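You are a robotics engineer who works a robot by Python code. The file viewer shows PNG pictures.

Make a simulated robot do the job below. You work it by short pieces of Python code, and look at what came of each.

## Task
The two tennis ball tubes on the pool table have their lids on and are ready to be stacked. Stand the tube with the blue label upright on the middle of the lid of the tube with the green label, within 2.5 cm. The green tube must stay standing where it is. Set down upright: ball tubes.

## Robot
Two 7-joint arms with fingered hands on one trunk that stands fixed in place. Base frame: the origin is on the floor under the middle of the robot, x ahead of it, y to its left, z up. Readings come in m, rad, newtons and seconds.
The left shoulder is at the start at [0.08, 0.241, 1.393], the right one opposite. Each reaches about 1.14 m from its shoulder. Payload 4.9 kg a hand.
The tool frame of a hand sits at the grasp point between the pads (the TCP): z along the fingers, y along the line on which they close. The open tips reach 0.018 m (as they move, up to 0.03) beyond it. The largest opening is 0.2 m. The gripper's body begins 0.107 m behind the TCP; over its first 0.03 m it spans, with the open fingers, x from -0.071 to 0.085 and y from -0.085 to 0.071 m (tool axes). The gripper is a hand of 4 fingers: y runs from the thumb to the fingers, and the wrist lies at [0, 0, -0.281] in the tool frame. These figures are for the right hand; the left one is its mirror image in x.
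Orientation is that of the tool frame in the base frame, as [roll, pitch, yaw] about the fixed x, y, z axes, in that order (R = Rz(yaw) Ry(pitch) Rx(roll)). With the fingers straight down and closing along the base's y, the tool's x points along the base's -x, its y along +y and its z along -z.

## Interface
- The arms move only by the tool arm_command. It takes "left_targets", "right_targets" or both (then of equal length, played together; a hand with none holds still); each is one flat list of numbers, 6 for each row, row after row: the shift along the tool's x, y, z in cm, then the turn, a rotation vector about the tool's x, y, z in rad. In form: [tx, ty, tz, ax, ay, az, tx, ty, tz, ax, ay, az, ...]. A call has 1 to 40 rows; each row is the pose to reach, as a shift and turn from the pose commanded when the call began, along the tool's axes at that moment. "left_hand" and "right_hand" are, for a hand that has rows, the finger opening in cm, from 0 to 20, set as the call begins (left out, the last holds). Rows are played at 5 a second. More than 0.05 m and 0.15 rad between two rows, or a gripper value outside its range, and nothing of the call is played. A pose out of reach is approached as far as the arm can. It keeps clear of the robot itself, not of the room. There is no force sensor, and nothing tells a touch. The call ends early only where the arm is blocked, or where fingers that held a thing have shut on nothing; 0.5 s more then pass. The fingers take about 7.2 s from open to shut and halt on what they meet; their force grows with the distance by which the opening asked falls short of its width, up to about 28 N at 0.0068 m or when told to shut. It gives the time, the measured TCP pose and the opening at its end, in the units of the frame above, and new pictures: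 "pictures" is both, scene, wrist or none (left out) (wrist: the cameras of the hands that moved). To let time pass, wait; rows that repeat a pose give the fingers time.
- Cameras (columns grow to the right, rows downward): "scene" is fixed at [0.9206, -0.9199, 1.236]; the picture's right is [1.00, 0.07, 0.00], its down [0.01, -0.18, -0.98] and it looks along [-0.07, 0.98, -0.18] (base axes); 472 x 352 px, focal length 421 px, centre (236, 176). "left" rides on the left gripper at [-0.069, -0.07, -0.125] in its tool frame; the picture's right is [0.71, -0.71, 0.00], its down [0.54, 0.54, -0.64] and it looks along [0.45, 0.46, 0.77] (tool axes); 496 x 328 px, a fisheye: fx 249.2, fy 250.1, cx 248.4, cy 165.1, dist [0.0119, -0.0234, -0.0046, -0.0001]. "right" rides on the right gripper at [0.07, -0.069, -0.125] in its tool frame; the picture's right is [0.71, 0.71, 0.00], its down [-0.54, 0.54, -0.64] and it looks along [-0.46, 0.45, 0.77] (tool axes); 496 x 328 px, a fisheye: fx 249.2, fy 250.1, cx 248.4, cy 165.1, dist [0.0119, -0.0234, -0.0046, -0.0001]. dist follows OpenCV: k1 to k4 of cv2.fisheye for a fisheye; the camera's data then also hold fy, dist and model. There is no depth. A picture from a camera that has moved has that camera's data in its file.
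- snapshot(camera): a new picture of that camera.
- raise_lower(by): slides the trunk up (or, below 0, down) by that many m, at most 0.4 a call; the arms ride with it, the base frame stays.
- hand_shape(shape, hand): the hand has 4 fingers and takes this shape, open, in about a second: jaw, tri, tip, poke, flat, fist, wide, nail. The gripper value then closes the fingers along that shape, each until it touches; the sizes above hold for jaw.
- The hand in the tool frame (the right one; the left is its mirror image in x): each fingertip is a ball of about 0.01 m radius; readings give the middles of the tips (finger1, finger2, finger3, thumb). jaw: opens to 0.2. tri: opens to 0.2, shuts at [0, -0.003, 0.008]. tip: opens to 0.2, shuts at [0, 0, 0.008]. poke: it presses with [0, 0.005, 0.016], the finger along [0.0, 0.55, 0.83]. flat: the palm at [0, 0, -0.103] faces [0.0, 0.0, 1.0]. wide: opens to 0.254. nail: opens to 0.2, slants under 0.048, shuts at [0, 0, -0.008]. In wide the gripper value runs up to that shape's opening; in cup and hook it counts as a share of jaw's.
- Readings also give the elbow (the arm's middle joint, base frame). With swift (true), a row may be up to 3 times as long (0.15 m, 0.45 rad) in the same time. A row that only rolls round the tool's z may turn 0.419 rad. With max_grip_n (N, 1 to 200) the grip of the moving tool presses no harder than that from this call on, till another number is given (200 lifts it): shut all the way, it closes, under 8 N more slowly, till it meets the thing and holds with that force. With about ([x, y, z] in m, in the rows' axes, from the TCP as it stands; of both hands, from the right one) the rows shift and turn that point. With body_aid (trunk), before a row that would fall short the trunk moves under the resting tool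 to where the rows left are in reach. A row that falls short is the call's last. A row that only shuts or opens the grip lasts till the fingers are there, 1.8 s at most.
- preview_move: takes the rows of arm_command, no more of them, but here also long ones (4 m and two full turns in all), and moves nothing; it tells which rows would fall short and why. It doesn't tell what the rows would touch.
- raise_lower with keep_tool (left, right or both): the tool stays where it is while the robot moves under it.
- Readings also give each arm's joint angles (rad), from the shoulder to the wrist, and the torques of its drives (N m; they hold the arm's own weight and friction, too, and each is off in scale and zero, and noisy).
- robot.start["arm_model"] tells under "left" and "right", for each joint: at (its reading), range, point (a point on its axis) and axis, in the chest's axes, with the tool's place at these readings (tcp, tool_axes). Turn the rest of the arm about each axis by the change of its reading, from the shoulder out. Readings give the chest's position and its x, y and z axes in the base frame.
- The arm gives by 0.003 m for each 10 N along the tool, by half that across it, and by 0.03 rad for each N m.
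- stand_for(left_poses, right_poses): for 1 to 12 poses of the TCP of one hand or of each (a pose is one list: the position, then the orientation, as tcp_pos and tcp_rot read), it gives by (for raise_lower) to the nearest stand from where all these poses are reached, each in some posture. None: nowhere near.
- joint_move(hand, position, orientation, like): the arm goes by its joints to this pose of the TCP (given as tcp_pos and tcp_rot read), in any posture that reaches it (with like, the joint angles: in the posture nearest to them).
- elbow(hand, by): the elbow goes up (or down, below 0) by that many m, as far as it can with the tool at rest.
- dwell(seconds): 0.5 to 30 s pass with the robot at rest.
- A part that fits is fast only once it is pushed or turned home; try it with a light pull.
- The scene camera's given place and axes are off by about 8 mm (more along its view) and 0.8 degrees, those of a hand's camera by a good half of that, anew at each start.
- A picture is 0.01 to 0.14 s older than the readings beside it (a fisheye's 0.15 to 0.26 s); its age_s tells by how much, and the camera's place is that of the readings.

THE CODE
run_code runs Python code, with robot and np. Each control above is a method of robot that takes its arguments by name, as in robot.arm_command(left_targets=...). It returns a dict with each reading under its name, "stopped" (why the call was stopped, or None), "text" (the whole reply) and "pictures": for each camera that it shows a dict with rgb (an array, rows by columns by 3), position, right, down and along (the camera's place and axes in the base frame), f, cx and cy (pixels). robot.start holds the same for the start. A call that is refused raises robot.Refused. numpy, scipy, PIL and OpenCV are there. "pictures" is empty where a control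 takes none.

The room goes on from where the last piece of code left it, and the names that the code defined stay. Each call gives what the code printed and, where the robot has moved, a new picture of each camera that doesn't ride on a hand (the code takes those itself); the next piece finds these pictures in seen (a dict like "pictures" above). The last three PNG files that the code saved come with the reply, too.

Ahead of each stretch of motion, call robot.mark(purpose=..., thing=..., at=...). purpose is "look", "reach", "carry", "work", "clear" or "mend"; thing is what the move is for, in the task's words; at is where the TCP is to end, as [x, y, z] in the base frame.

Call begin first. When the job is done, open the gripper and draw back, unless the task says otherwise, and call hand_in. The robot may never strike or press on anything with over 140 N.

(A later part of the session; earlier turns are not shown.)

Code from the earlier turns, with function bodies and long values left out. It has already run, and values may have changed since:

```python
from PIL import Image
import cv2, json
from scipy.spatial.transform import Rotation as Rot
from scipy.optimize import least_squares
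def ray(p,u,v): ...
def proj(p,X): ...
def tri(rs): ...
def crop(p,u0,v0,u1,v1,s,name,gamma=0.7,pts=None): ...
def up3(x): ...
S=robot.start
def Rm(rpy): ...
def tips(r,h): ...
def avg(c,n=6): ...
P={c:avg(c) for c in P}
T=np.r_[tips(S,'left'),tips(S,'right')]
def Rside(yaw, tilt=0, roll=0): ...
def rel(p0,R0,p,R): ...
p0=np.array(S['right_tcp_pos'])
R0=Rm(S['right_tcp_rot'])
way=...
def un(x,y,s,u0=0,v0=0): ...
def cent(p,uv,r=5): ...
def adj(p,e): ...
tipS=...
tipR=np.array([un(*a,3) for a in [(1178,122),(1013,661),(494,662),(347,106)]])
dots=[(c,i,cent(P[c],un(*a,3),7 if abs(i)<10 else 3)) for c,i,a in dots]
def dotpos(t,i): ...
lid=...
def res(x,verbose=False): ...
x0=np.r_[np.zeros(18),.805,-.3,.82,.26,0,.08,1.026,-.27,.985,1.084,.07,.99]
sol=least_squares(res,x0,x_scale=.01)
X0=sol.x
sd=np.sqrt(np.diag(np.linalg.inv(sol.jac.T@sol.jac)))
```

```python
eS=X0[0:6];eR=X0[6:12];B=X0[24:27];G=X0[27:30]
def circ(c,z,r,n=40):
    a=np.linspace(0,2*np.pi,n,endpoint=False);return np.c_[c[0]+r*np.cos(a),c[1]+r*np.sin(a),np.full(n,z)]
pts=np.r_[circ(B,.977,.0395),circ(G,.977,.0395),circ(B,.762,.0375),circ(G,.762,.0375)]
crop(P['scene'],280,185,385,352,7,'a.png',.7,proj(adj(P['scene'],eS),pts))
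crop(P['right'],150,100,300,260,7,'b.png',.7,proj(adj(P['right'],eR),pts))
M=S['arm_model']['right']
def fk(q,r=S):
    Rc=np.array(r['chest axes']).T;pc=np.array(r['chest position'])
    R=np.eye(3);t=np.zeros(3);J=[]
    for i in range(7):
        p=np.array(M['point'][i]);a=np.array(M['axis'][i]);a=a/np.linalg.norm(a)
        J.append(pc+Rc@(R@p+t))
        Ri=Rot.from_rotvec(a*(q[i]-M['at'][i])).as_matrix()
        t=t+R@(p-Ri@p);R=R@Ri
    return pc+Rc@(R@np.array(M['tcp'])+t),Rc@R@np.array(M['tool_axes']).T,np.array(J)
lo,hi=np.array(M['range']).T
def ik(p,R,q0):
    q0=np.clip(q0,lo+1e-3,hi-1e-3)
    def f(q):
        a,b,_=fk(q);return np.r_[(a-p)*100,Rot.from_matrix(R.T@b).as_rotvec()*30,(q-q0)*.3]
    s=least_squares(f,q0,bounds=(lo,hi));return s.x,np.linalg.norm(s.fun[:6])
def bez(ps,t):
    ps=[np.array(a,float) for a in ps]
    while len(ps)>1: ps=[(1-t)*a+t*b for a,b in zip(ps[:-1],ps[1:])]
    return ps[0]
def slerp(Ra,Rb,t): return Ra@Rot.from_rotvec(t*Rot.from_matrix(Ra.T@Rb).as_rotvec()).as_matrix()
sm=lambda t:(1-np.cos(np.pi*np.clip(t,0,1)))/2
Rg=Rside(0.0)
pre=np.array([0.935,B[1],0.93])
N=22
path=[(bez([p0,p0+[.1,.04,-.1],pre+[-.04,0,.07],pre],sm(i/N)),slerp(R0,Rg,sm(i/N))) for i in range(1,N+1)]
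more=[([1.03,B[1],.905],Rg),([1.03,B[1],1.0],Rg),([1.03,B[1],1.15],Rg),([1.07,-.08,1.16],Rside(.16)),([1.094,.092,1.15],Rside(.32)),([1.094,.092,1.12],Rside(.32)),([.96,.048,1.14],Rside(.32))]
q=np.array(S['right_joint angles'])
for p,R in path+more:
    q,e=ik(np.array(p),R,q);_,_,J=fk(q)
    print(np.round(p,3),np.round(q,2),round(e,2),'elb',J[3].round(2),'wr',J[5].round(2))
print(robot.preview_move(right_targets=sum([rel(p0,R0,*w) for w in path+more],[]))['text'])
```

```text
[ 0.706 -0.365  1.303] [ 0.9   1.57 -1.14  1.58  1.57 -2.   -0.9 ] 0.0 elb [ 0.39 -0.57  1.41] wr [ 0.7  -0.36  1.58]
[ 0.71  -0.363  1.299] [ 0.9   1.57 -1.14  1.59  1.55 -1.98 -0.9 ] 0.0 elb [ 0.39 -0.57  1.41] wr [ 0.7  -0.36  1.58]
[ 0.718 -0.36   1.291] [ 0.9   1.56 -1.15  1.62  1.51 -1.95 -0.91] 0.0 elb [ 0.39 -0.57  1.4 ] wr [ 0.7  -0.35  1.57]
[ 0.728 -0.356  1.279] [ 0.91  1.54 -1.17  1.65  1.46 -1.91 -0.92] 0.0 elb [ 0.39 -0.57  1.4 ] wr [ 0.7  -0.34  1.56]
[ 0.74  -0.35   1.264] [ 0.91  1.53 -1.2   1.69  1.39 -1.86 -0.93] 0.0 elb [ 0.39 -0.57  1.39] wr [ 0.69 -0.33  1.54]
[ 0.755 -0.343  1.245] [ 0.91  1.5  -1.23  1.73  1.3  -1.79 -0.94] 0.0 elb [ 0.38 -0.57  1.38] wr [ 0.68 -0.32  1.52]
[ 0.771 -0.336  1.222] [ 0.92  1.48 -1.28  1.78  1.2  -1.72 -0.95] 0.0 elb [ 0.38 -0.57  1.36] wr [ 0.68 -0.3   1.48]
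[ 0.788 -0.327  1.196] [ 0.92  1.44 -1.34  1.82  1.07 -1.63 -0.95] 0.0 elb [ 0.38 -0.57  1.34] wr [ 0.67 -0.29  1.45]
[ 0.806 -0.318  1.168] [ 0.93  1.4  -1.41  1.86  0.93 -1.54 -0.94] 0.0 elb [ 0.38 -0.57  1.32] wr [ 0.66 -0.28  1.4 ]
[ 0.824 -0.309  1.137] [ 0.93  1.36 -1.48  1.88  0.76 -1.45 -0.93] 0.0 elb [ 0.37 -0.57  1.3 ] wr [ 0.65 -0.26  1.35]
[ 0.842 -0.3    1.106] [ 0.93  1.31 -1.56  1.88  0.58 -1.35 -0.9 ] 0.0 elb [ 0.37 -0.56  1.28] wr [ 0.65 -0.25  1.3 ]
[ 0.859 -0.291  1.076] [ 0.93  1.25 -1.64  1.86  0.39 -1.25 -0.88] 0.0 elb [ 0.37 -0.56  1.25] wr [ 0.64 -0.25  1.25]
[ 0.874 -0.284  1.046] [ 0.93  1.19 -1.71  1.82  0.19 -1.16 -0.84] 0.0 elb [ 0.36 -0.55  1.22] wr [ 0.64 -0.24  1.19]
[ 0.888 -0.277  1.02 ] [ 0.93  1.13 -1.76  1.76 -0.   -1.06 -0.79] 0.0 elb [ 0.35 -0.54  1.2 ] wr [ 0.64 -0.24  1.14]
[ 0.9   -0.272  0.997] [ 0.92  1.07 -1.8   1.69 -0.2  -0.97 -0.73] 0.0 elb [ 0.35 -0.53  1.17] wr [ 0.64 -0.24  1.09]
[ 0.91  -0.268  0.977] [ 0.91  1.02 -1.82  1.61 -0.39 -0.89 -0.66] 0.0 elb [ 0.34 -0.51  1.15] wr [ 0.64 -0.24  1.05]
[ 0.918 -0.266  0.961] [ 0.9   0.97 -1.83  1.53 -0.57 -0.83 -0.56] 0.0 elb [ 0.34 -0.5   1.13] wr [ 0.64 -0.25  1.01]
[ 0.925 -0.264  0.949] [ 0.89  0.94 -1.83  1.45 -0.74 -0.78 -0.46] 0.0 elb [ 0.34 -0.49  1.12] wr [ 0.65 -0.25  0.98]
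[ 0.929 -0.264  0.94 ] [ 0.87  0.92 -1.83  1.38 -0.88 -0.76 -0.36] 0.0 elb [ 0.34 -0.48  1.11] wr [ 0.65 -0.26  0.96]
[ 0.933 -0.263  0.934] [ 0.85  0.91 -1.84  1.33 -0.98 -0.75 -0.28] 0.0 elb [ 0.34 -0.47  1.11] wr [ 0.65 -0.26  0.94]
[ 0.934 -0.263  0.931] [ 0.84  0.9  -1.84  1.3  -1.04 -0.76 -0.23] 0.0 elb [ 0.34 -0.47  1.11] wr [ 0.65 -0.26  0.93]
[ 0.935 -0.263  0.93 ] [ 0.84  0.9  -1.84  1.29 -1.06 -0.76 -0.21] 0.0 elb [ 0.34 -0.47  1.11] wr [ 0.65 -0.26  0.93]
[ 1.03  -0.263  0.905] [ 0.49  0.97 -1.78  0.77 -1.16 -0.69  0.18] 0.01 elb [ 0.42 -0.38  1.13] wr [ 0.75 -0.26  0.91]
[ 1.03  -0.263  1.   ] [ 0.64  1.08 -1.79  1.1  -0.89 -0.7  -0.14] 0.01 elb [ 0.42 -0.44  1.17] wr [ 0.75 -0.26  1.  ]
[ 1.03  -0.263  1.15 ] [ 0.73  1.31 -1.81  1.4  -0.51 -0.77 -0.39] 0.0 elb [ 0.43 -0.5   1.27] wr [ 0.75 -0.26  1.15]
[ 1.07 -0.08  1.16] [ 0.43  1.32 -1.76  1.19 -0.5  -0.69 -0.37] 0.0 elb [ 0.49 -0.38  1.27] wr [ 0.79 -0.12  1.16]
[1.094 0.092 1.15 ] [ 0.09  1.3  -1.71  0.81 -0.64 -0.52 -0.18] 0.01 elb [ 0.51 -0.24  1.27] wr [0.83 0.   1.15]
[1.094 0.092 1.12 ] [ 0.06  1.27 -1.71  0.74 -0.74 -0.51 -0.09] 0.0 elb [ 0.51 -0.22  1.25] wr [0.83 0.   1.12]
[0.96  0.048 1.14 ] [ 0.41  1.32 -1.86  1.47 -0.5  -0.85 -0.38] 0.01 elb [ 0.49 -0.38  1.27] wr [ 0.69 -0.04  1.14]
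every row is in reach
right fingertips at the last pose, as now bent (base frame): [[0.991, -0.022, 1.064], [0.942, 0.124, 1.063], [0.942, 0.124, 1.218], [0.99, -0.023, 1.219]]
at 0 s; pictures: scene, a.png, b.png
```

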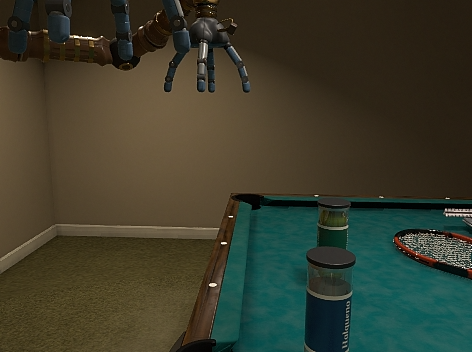

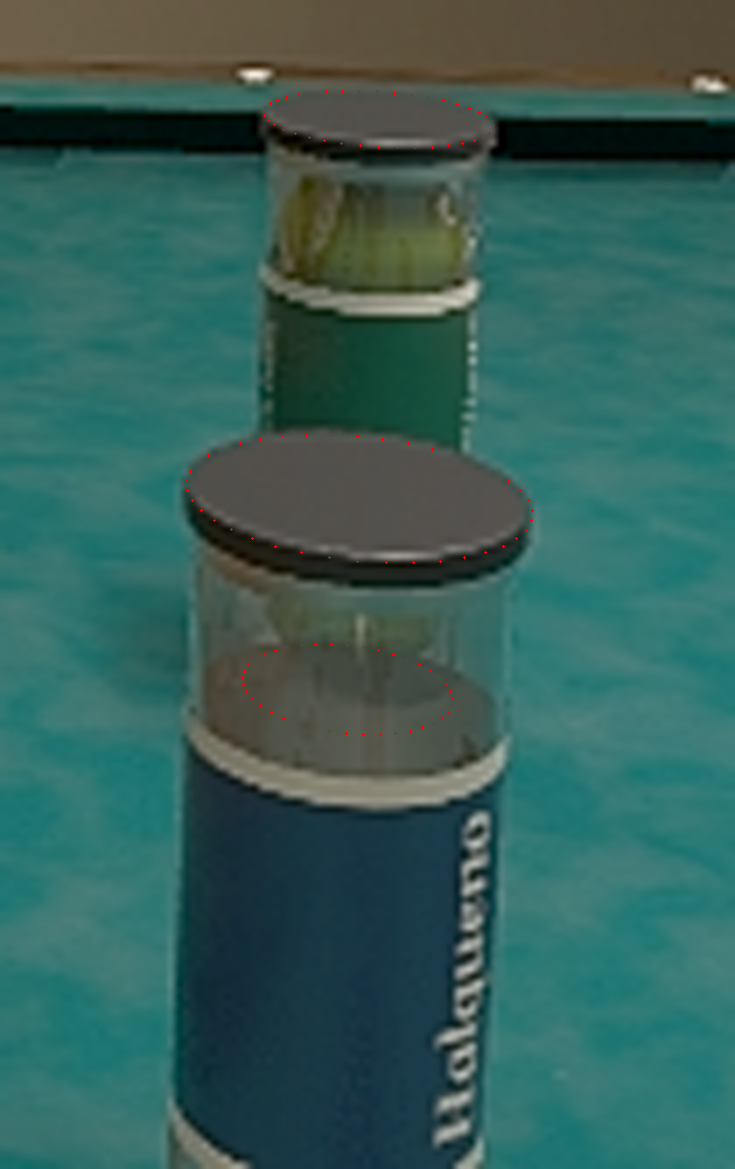

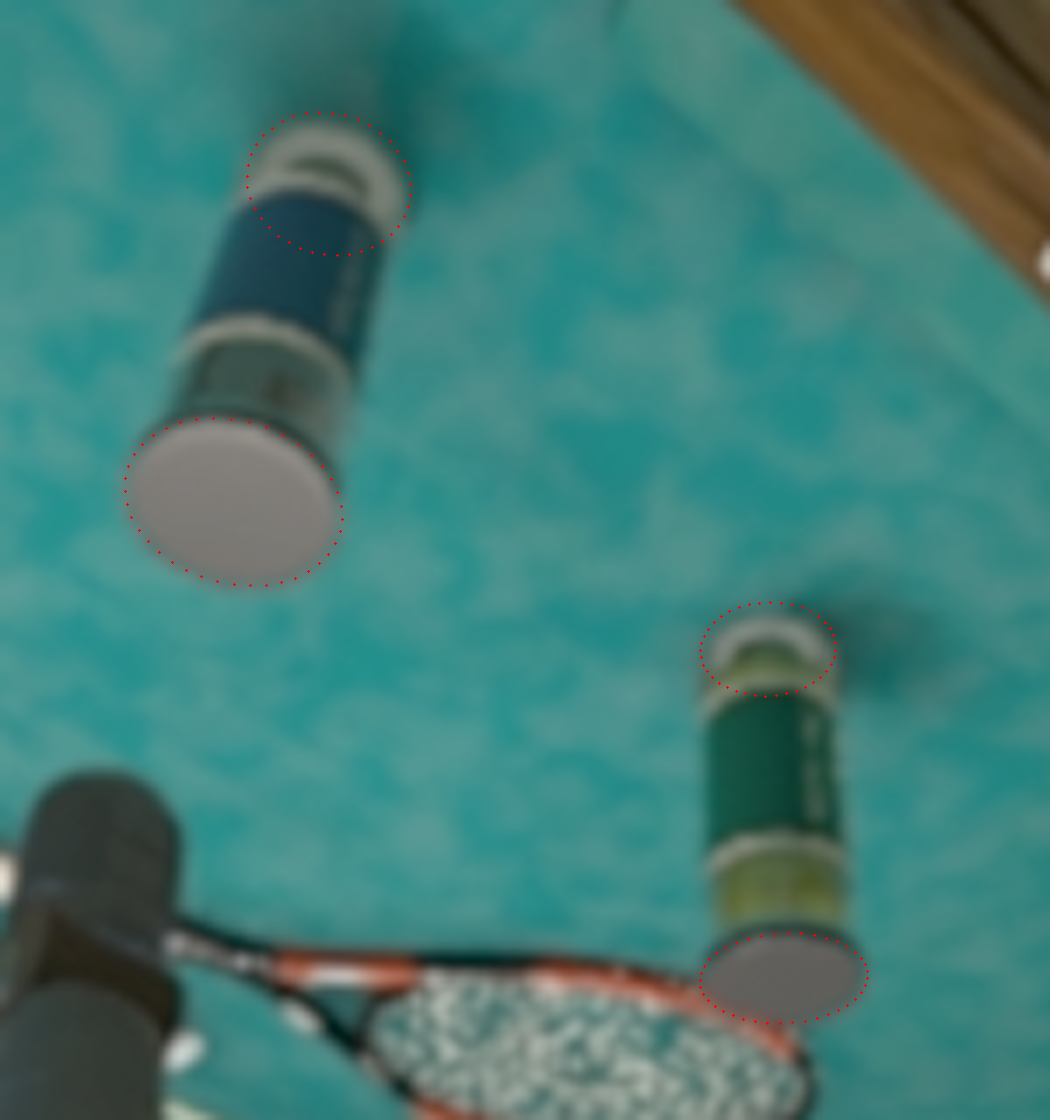

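```python
cur=[p0.copy(),R0.copy()]
def play(path,**kw):
    r=robot.arm_command(right_targets=[float(x) for w in path for x in rel(cur[0],cur[1],*w)],**kw)
    cur[0]=np.array(path[-1][0],float);cur[1]=path[-1][1]
    print('stopped',r['stopped']);print('\n'.join(l for l in r['text'].split('\n') if not l.startswith('left')))
    print('err',np.array(r['right_tcp_pos'])-cur[0],Rot.from_matrix(Rm(r['right_tcp_rot'])@cur[1].T).as_rotvec())
    return r
pre=np.array([0.935,B[1],0.92])
N=20
path=[(bez([p0,p0+[.08,.04,-.12],pre+[-.07,0,.04],pre],sm(i/N)),slerp(R0,Rg,sm(i/N))) for i in range(1,N+1)]
tl=np.array(S['right_fingertips'])
print('lowest tip',min((p+tl@R.T)[:,2].min() for p,R in path),'max x',max((p+tl@R.T)[:,0].max() for p,R in path))
print(max(np.linalg.norm(a[0]-b[0]) for a,b in zip(path,path[1:])))
robot.mark(purpose='reach',thing='tube with the blue label',at=[1.03,float(B[1]),0.90])
r1=play(path,right_hand=17)
P1={c:avg(c) for c in['scene','right']}
pts=np.r_[circ(B,.977,.039),circ(G,.977,.039),circ(B,.77,.037),circ(G,.77,.037),tips(r1,'right')]
crop(P1['scene'],100,150,400,352,5,'a.png',.7,proj(adj(P1['scene'],eS),pts))
crop(P1['right'],0,0,496,328,3,'b.png',.7,proj(adj(P1['right'],eR),pts))
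```

```text
lowest tip 0.8425010967819544 max x 0.9430000000000001
0.041938648157084354
stopped None
time_s: 4.9
right_tcp_pos: [0.9329, -0.264, 0.9204]
right_tcp_rot: [-1.575, 0.784, -1.573]
right_grip_width: 0.1674
right_shape: jaw
right_fingertips: [[0.0945, -0.0004, 0.0084], [0.0004, 0.0952, 0.0074], [-0.0951, 0.0, 0.0078], [0.0002, -0.0951, 0.0076]]
right_joint angles: [0.812, 0.974, -1.95, 1.295, -1.002, -0.843, -0.141]
right_joint torques: [2.1, 30.37, 11.12, 5.41, -1.28, -0.85, -0.55]
right_elbow: [0.3551, -0.478, 1.1265]
right joints allow a turn about the tool's z of: [3.316, -3.316]
trunk travel left (down, up): [-0.411, 0.429]
chest position: [0.0074, 0.0002, 1.3928]
chest axes: [[1.0, 0.0, -0.0054], [0.0, 1.0, 0.0], [0.0054, 0.0, 1.0]]
err [-0.0021 -0.0006  0.0004] [-0.0014  0.003   0.0008]
at 5 s; pictures: scene, a.png, b.png
```

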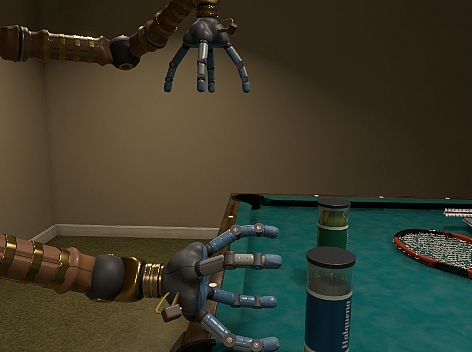

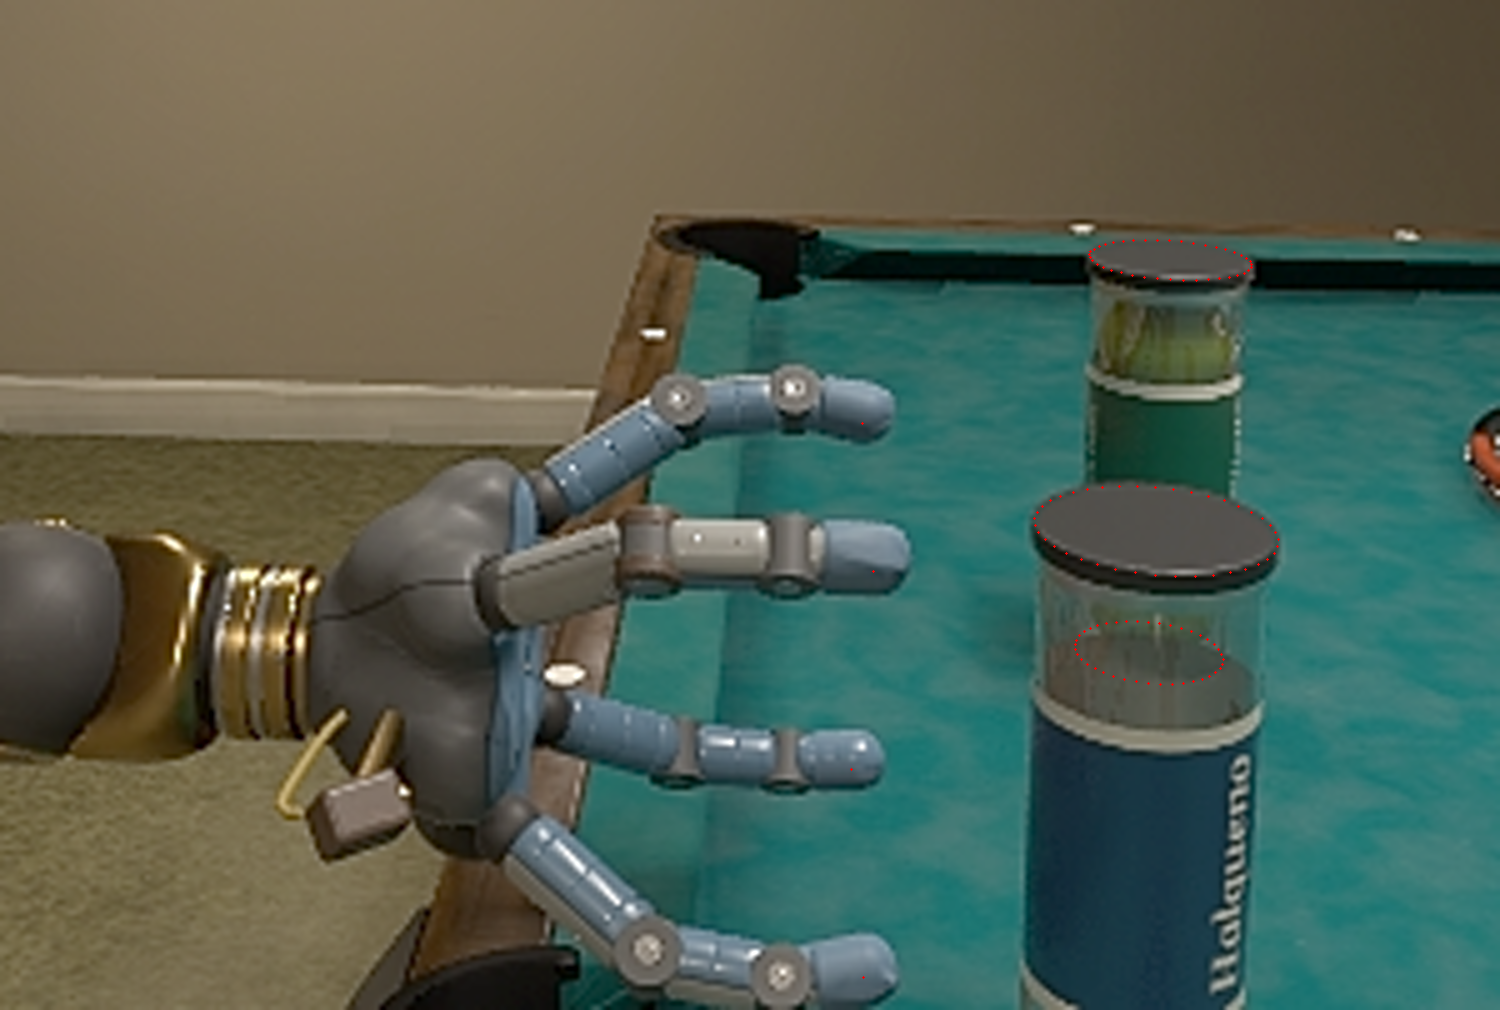

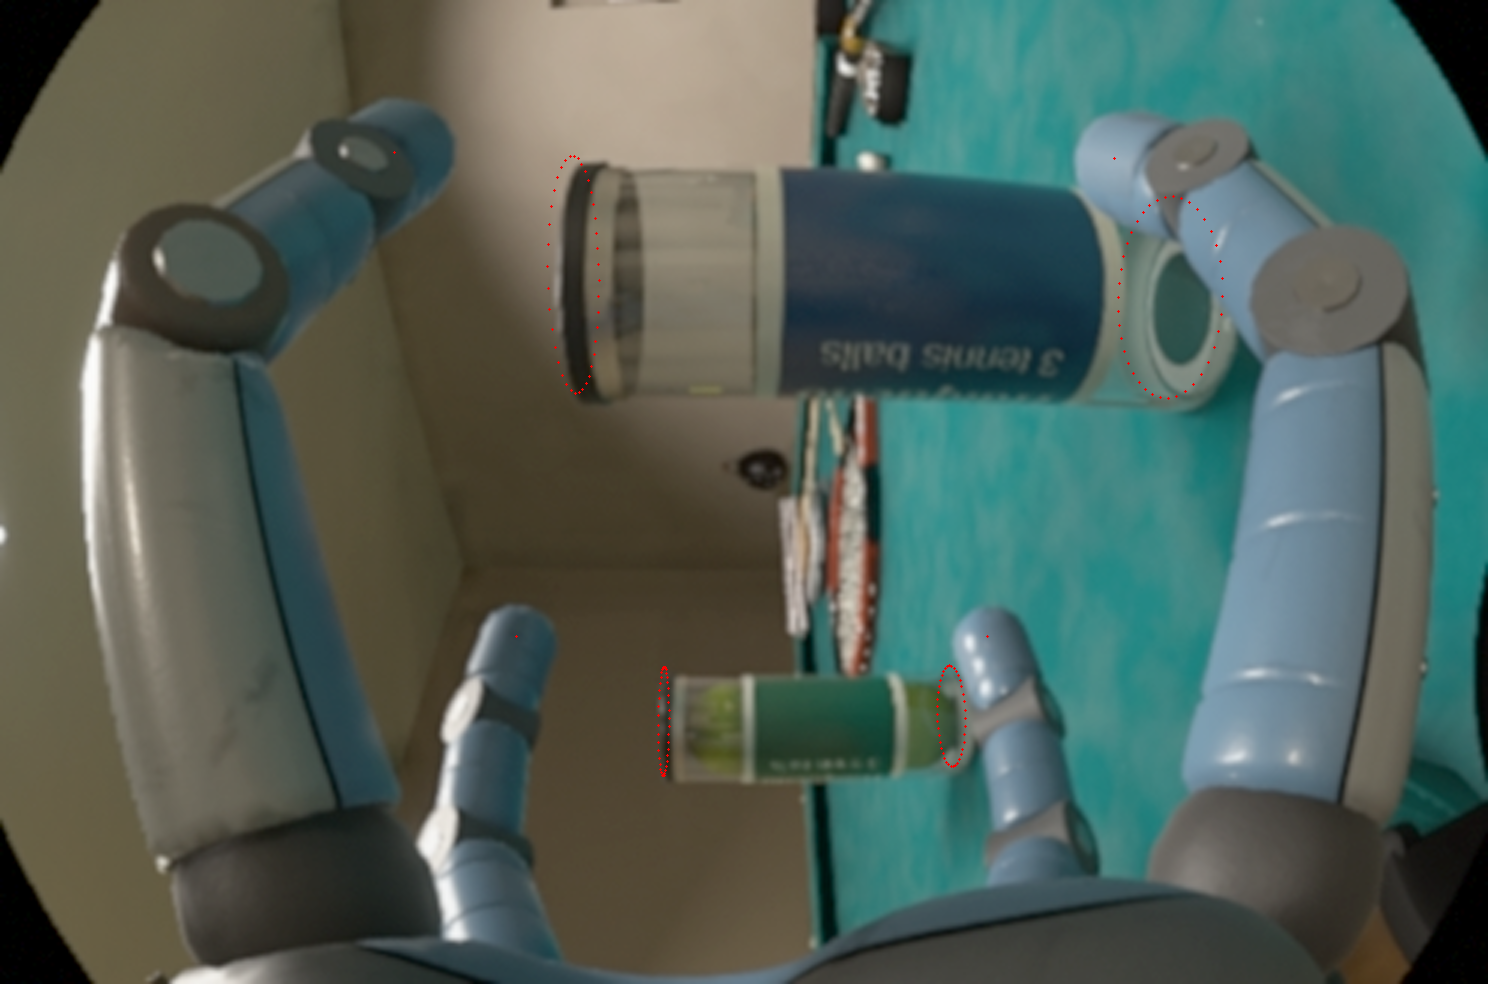

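```python
tipS1=np.array([un(*a,5,100,150) for a in [(864,968),(857,759),(866,412),(875,557)]])
tipR1=np.array([un(*a,3) for a in [(1122,159),(986,641),(521,639),(407,146)]])
def rimd(p,c,z,r,uv):
    Q=proj(p,circ(c,z,r,720)).astype(np.float64)
    i=np.argmin(np.linalg.norm(Q-uv,axis=1));t=Q[(i+1)%720]-Q[i-1];t/=np.linalg.norm(t)
    d=uv-Q[i];return t[0]*d[1]-t[1]*d[0]
def edged(p,c,r,uv):
    o,d=ray(p,*uv);h=d[:2]/np.linalg.norm(d[:2]);w=np.array(c[:2])-o[:2]
    return (abs(h[0]*w[1]-h[1]*w[0])-r)/np.linalg.norm(w)*p['f']
def res1(x,verbose=False):
    b,g=x[24:27],x[27:30];zb,rl,rt=x[30:33]
    Cs=adj(P['scene'],x[:6]);Cr=adj(P1['right'],x[6:12]+x[33:39])
    r=[x[33:36]/.001,x[36:39]/.002,(proj(Cs,tips(r1,'right'))-tipS1).ravel()/.9,(proj(adj(P1['right'],x[6:12]),tips(r1,'right'))-tipR1).ravel()/2]
    r.append(np.array([edged(Cr,b,rt,un(*a,3)) for a in [(790,168),(930,175),(1060,187),(785,396),(930,398),(1060,402)]])/.7)
    r.append(np.array([edged(Cr,g,rt,un(*a,3)) for a in [(750,676),(893,674),(750,782),(898,778)]])/.7)
    r.append(np.array([edged(Cr,b,rl,un(*a,3)) for a in [(597,163),(597,402)]])/.7)
    r.append(np.array([edged(Cs,b,rl,un(*a,7,280,185)) for a in [(184,490),(532,515)]]+[edged(Cs,g,rl,un(*a,7,280,185)) for a in [(260,118),(496,132)]])/.4)
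    r.append(np.array([rimd(Cr,b,b[2],rl,un(561,280,3)),rimd(Cr,g,g[2],rl,un(660,727,3)),rimd(Cr,b,zb,rt,un(1233,340,3)),rimd(Cr,g,zb,rt,un(972,750,3))])/.8)
    r.append([(b[2]-g[2])/.001])
    if verbose:
        for a in r: print(np.round(a,1))
    return np.concatenate([res(x[:30])]+r)
sol=least_squares(res1,np.r_[X0,.765,.039,.037,np.zeros(6)],x_scale=.01,diff_step=None);X1=sol.x;res1(X1,True)
sd=np.sqrt(np.diag(np.linalg.inv(sol.jac.T@sol.jac)))
print(sol.cost,X1[:24].reshape(-1,6),X1[24:],sd[24:],sep='\n')
eS=X1[:6];eR=X1[6:12];B=X1[24:27];G=X1[27:30];zb,rl,rt=X1[30:33]
pts=np.r_[circ(B,B[2],rl),circ(G,G[2],rl),circ(B,zb,rt),circ(G,zb,rt),tips(r1,'right')]
crop(P1['right'],170,30,430,280,6,'b.png',.7,proj(adj(P1['right'],eR+X1[33:39]),pts))
```

```text
[ 0.2 -0.8 -0.3]
[ 1.1  0.1 -0.2]
[ 0.  -0.2 -0.9  0.7 -0.7  1.2 -0.6  1.3]
[-0.9  0.3  0.5 -0.7 -0.6 -0.3 -1.5  0.9]
[-0.5 -0.5  0.3  0.1 -0.  -0.2]
[ 0.3 -0.   0.7  0.9]
[-0.6 -1. ]
[ 0.4 -0.1  0.6  1.1]
[ 0.1 -0.6 -0.1  0.2]
[-0.4]
24.242135996871575
[[-0.0015  0.0029 -0.0062 -0.0076  0.0084 -0.003 ]
 [-0.0054  0.0021  0.0026 -0.0029  0.0125 -0.0019]
 [ 0.0014 -0.0002 -0.0005  0.0005  0.0054 -0.0002]
 [ 0.8111 -0.3015  0.8009  0.2784 -0.0005  0.0702]]
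[ 1.0358 -0.2615  0.9736  1.0988  0.0971  0.974   0.7624  0.0399  0.0374  0.0002 -0.0008 -0.0003  0.0021  0.0003 -0.0004]
[0.0008 0.0011 0.0009 0.0011 0.0028 0.001  0.0019 0.0003 0.0003 0.0008 0.0008 0.0009 0.0017 0.0018 0.0018]
at 5 s; pictures: b.png
```

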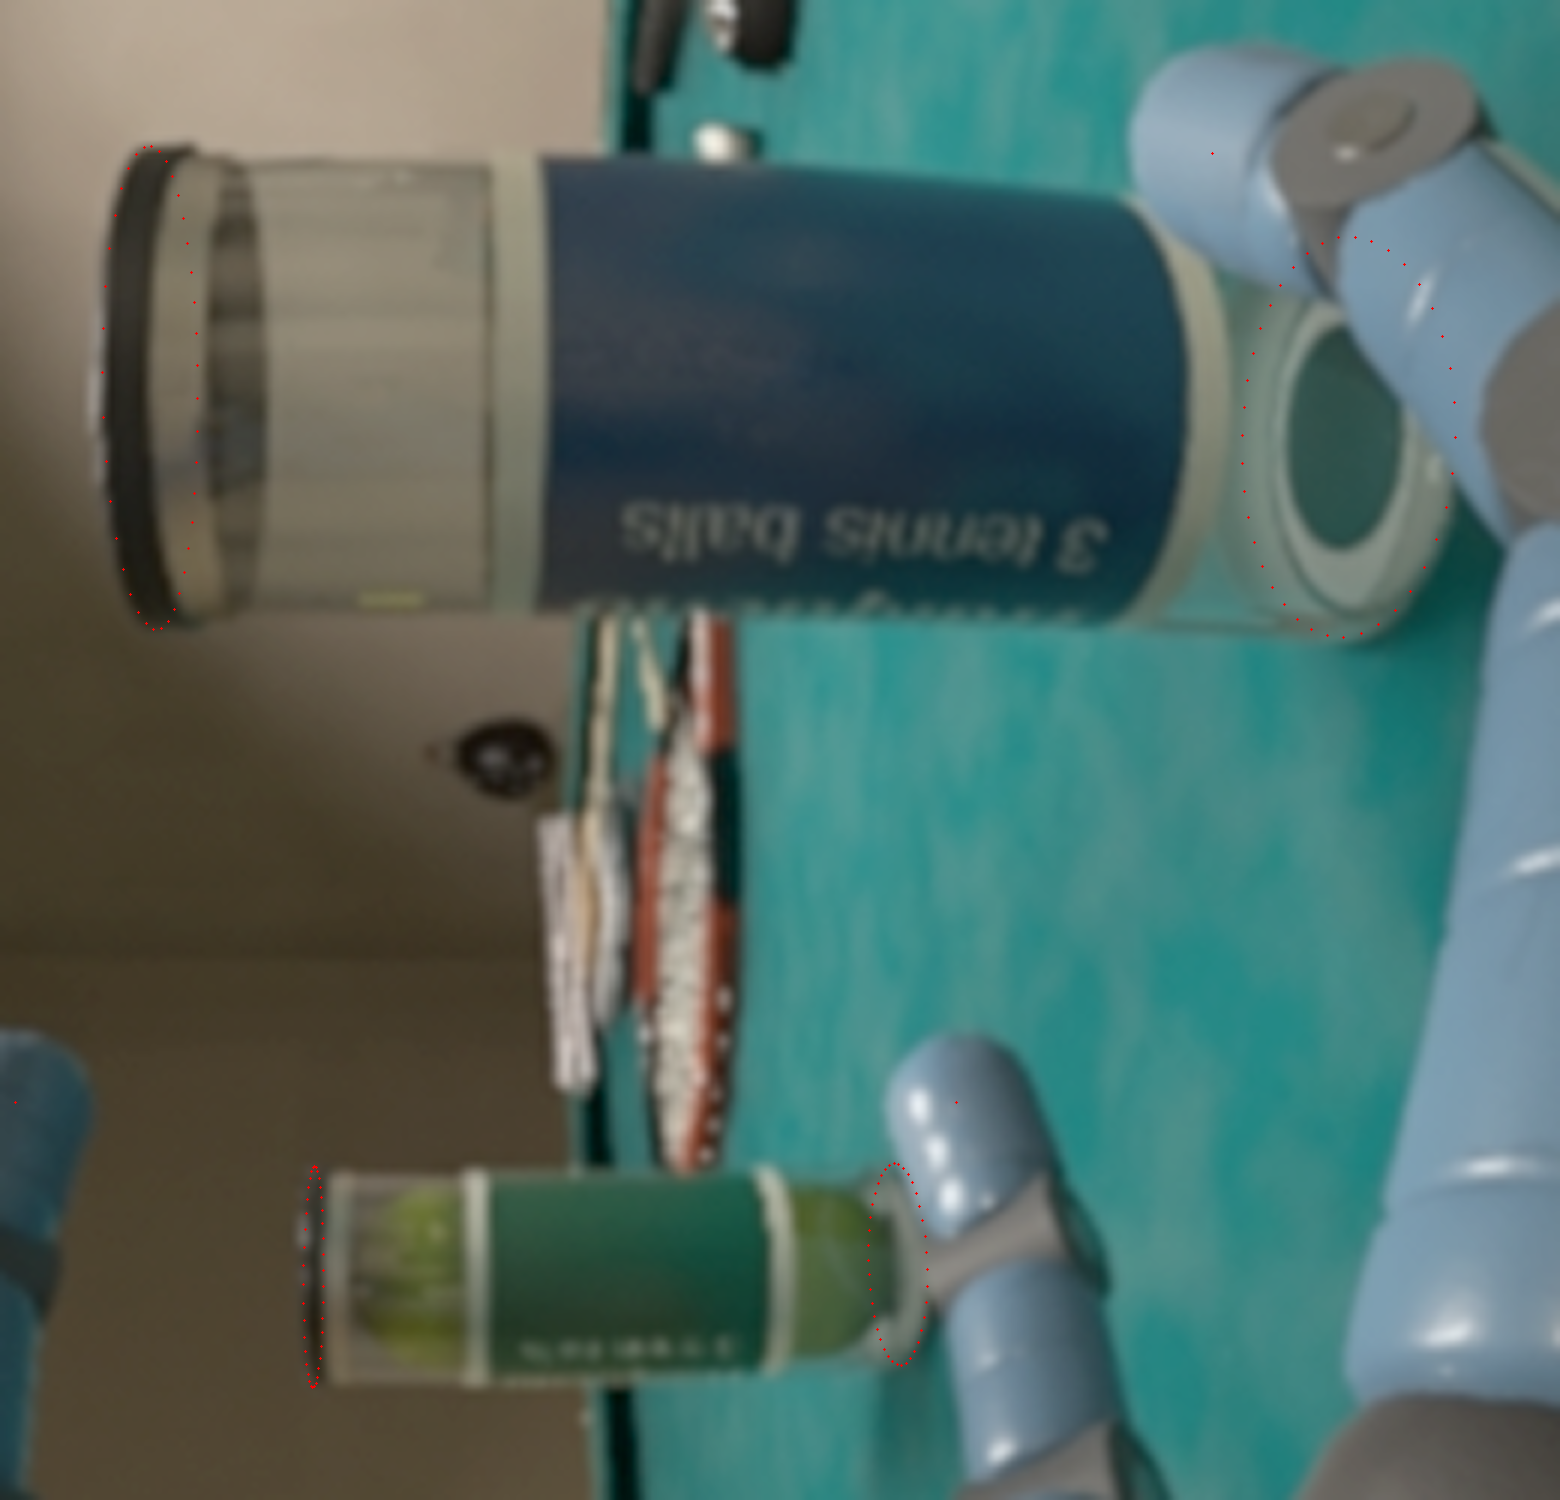

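```python
gp=np.array([B[0]-0.003+0.001,B[1],0.895])
a=cur[0].copy();N=7
r2=play([(bez([a,[a[0]+.04,gp[1],gp[2]],gp],sm(i/N)),Rg) for i in range(1,N+1)],right_hand=15)
P2={c:avg(c) for c in['scene','right']}
pts=np.r_[circ(B,B[2],rl),circ(G,G[2],rl),circ(B,zb,rt),circ(B,.86,rt),circ(G,zb,rt),tips(r2,'right')]
crop(P2['scene'],100,150,400,352,5,'a.png',.7,proj(adj(P2['scene'],eS),pts))
crop(P2['right'],0,0,496,328,3,'b.png',.7,proj(adj(P2['right'],eR),pts))
print(tips(r2,'right'))
```

```text
stopped None
time_s: 7.2
right_tcp_pos: [1.0352, -0.2615, 0.8965]
right_tcp_rot: [-1.563, 0.782, -1.565]
right_grip_width: 0.1493
right_shape: jaw
right_fingertips: [[0.085, 0.0002, 0.0082], [-0.0008, 0.0837, 0.0079], [-0.085, -0.0003, 0.0081], [0.0, -0.0851, 0.009]]
right_joint angles: [0.468, 0.991, -1.85, 0.752, -1.121, -0.733, 0.22]
right_joint torques: [1.36, 36.59, 7.93, 1.53, -0.71, -1.32, -0.54]
right_elbow: [0.4226, -0.3704, 1.1372]
right joints allow a turn about the tool's z of: [2.793, -3.491]
trunk travel left (down, up): [-0.411, 0.429]
chest position: [0.0079, 0.0006, 1.3924]
chest axes: [[1.0, 0.0001, -0.0058], [-0.0001, 1.0, -0.0004], [0.0058, 0.0004, 1.0]]
err [0.0014 0.     0.0015] [-0.0034 -0.0055  0.0003]
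[[ 1.0438 -0.3217  0.8365]
 [ 1.0434 -0.2019  0.8377]
 [ 1.0429 -0.2014  0.9567]
 [ 1.0439 -0.3215  0.9569]]
at 7 s; pictures: scene, a.png, b.png
```

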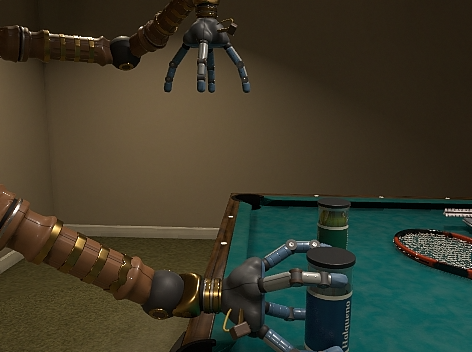

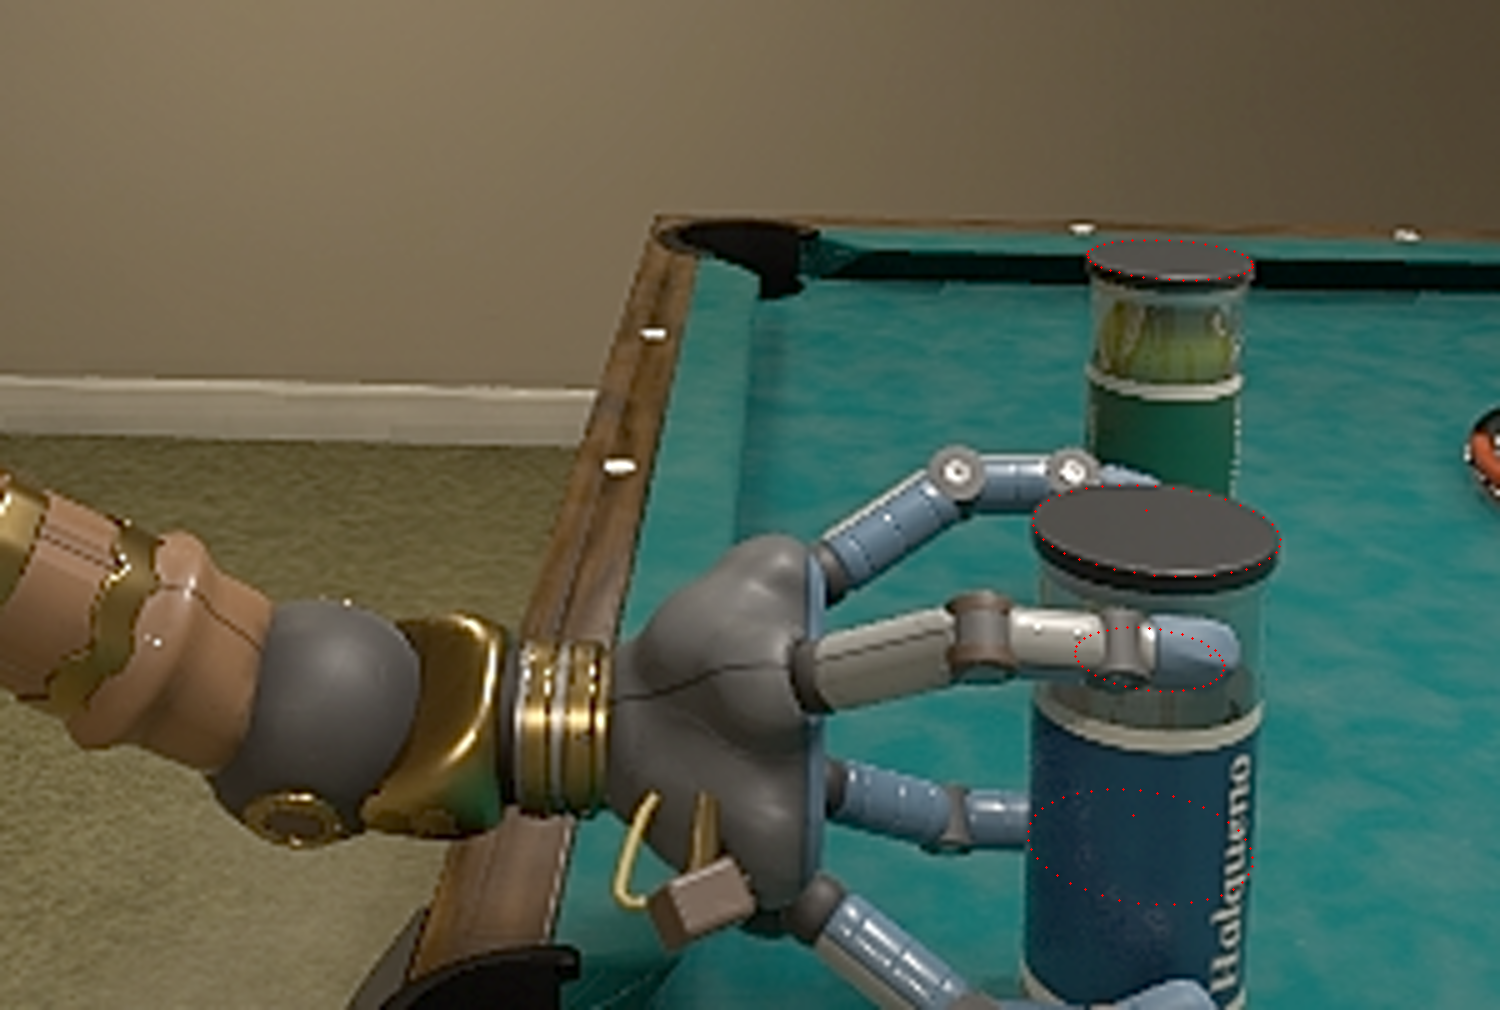

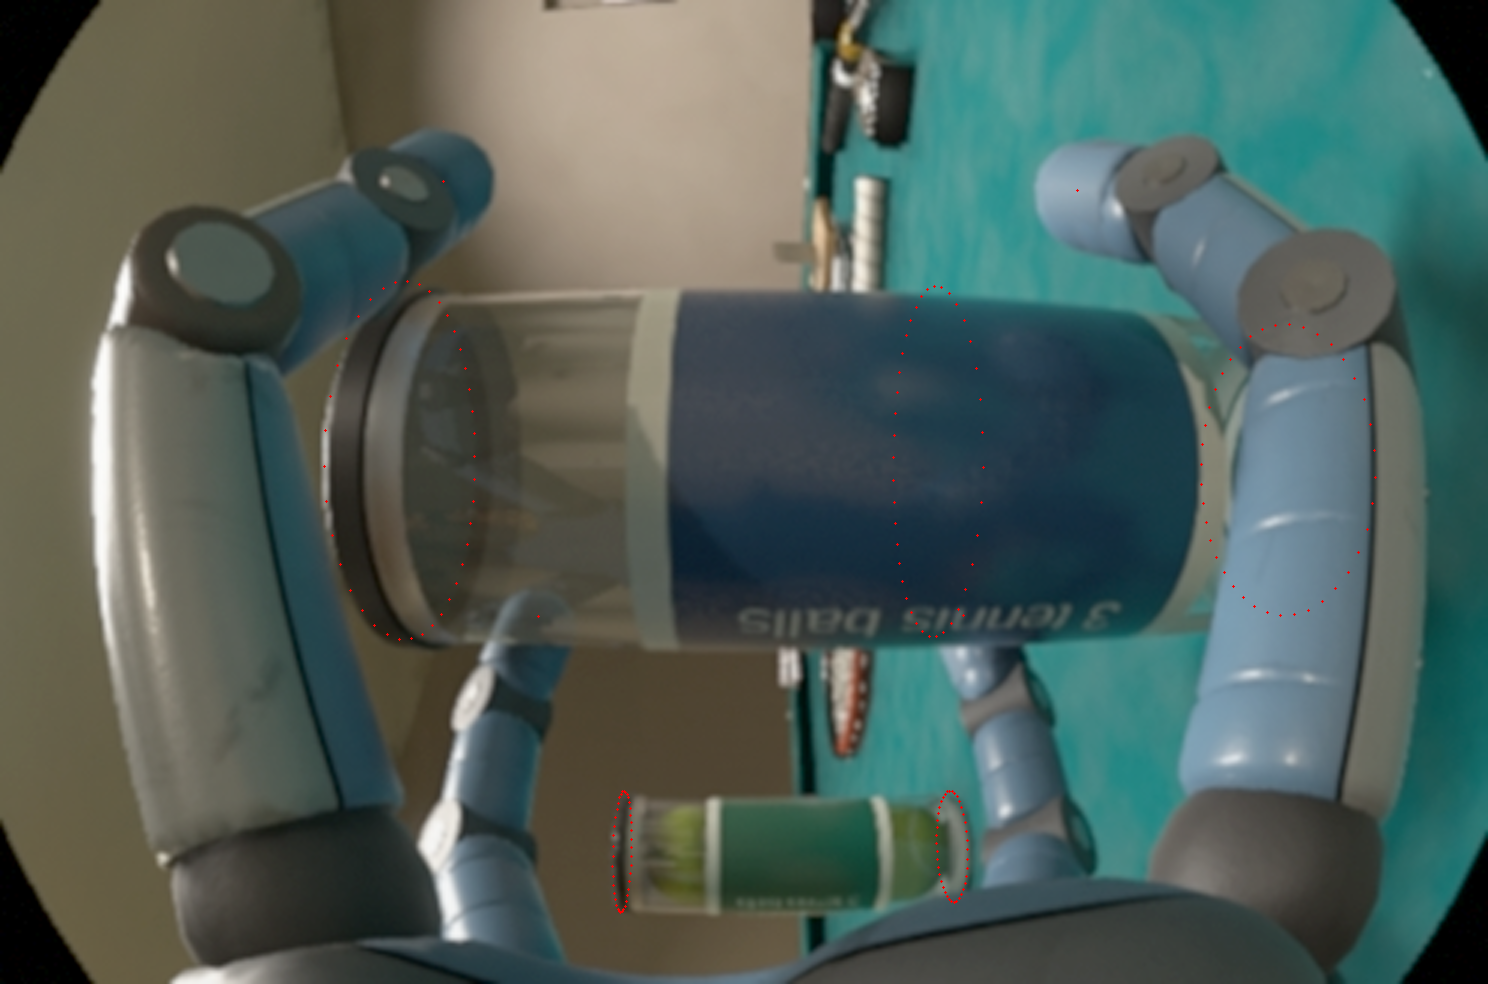

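```python
r3=play([(cur[0],cur[1])],right_hand=0,max_grip_n=12)
P3={c:avg(c) for c in['scene','right']}
r3b=robot.snapshot(camera='right')
print(r3b['text'])
pts=np.r_[circ(B,B[2],rl),circ(G,G[2],rl),circ(B,zb,rt),circ(B,.86,rt),circ(G,zb,rt),tips(r3,'right')]
crop(P3['scene'],100,150,400,352,5,'a.png',.7,proj(adj(P3['scene'],eS),pts))
crop(P3['right'],0,0,496,328,3,'b.png',.7,proj(adj(P3['right'],eR),pts))
print(tips(r3,'right'))
```

```text
stopped None
time_s: 9.9
right_tcp_pos: [1.0351, -0.2616, 0.8964]
right_tcp_rot: [-1.563, 0.782, -1.565]
right_grip_width: 0.0951
right_shape: jaw
right_fingertips: [[0.0548, -0.0034, 0.0069], [-0.004, 0.0546, 0.0075], [-0.0505, 0.0017, 0.006], [0.0002, -0.0548, 0.0053]]
right_joint angles: [0.468, 0.991, -1.852, 0.752, -1.121, -0.733, 0.22]
right_joint torques: [1.92, 37.56, 7.58, 1.21, -0.85, -1.46, -0.44]
right_elbow: [0.4254, -0.3717, 1.138]
right joints allow a turn about the tool's z of: [2.793, -3.491]
trunk travel left (down, up): [-0.411, 0.429]
chest position: [0.0079, 0.0006, 1.3924]
chest axes: [[1.0, 0.0, -0.0058], [0.0, 1.0, -0.0003], [0.0058, 0.0003, 1.0]]
err [ 0.0013 -0.0001  0.0014] [-0.0034 -0.0055  0.0003]
taken
[[ 1.0422 -0.3029  0.8602]
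 [ 1.0428 -0.2203  0.8605]
 [ 1.0409 -0.2246  0.9308]
 [ 1.0402 -0.3004  0.9352]]
at 10 s; pictures: scene, a.png, b.png
```

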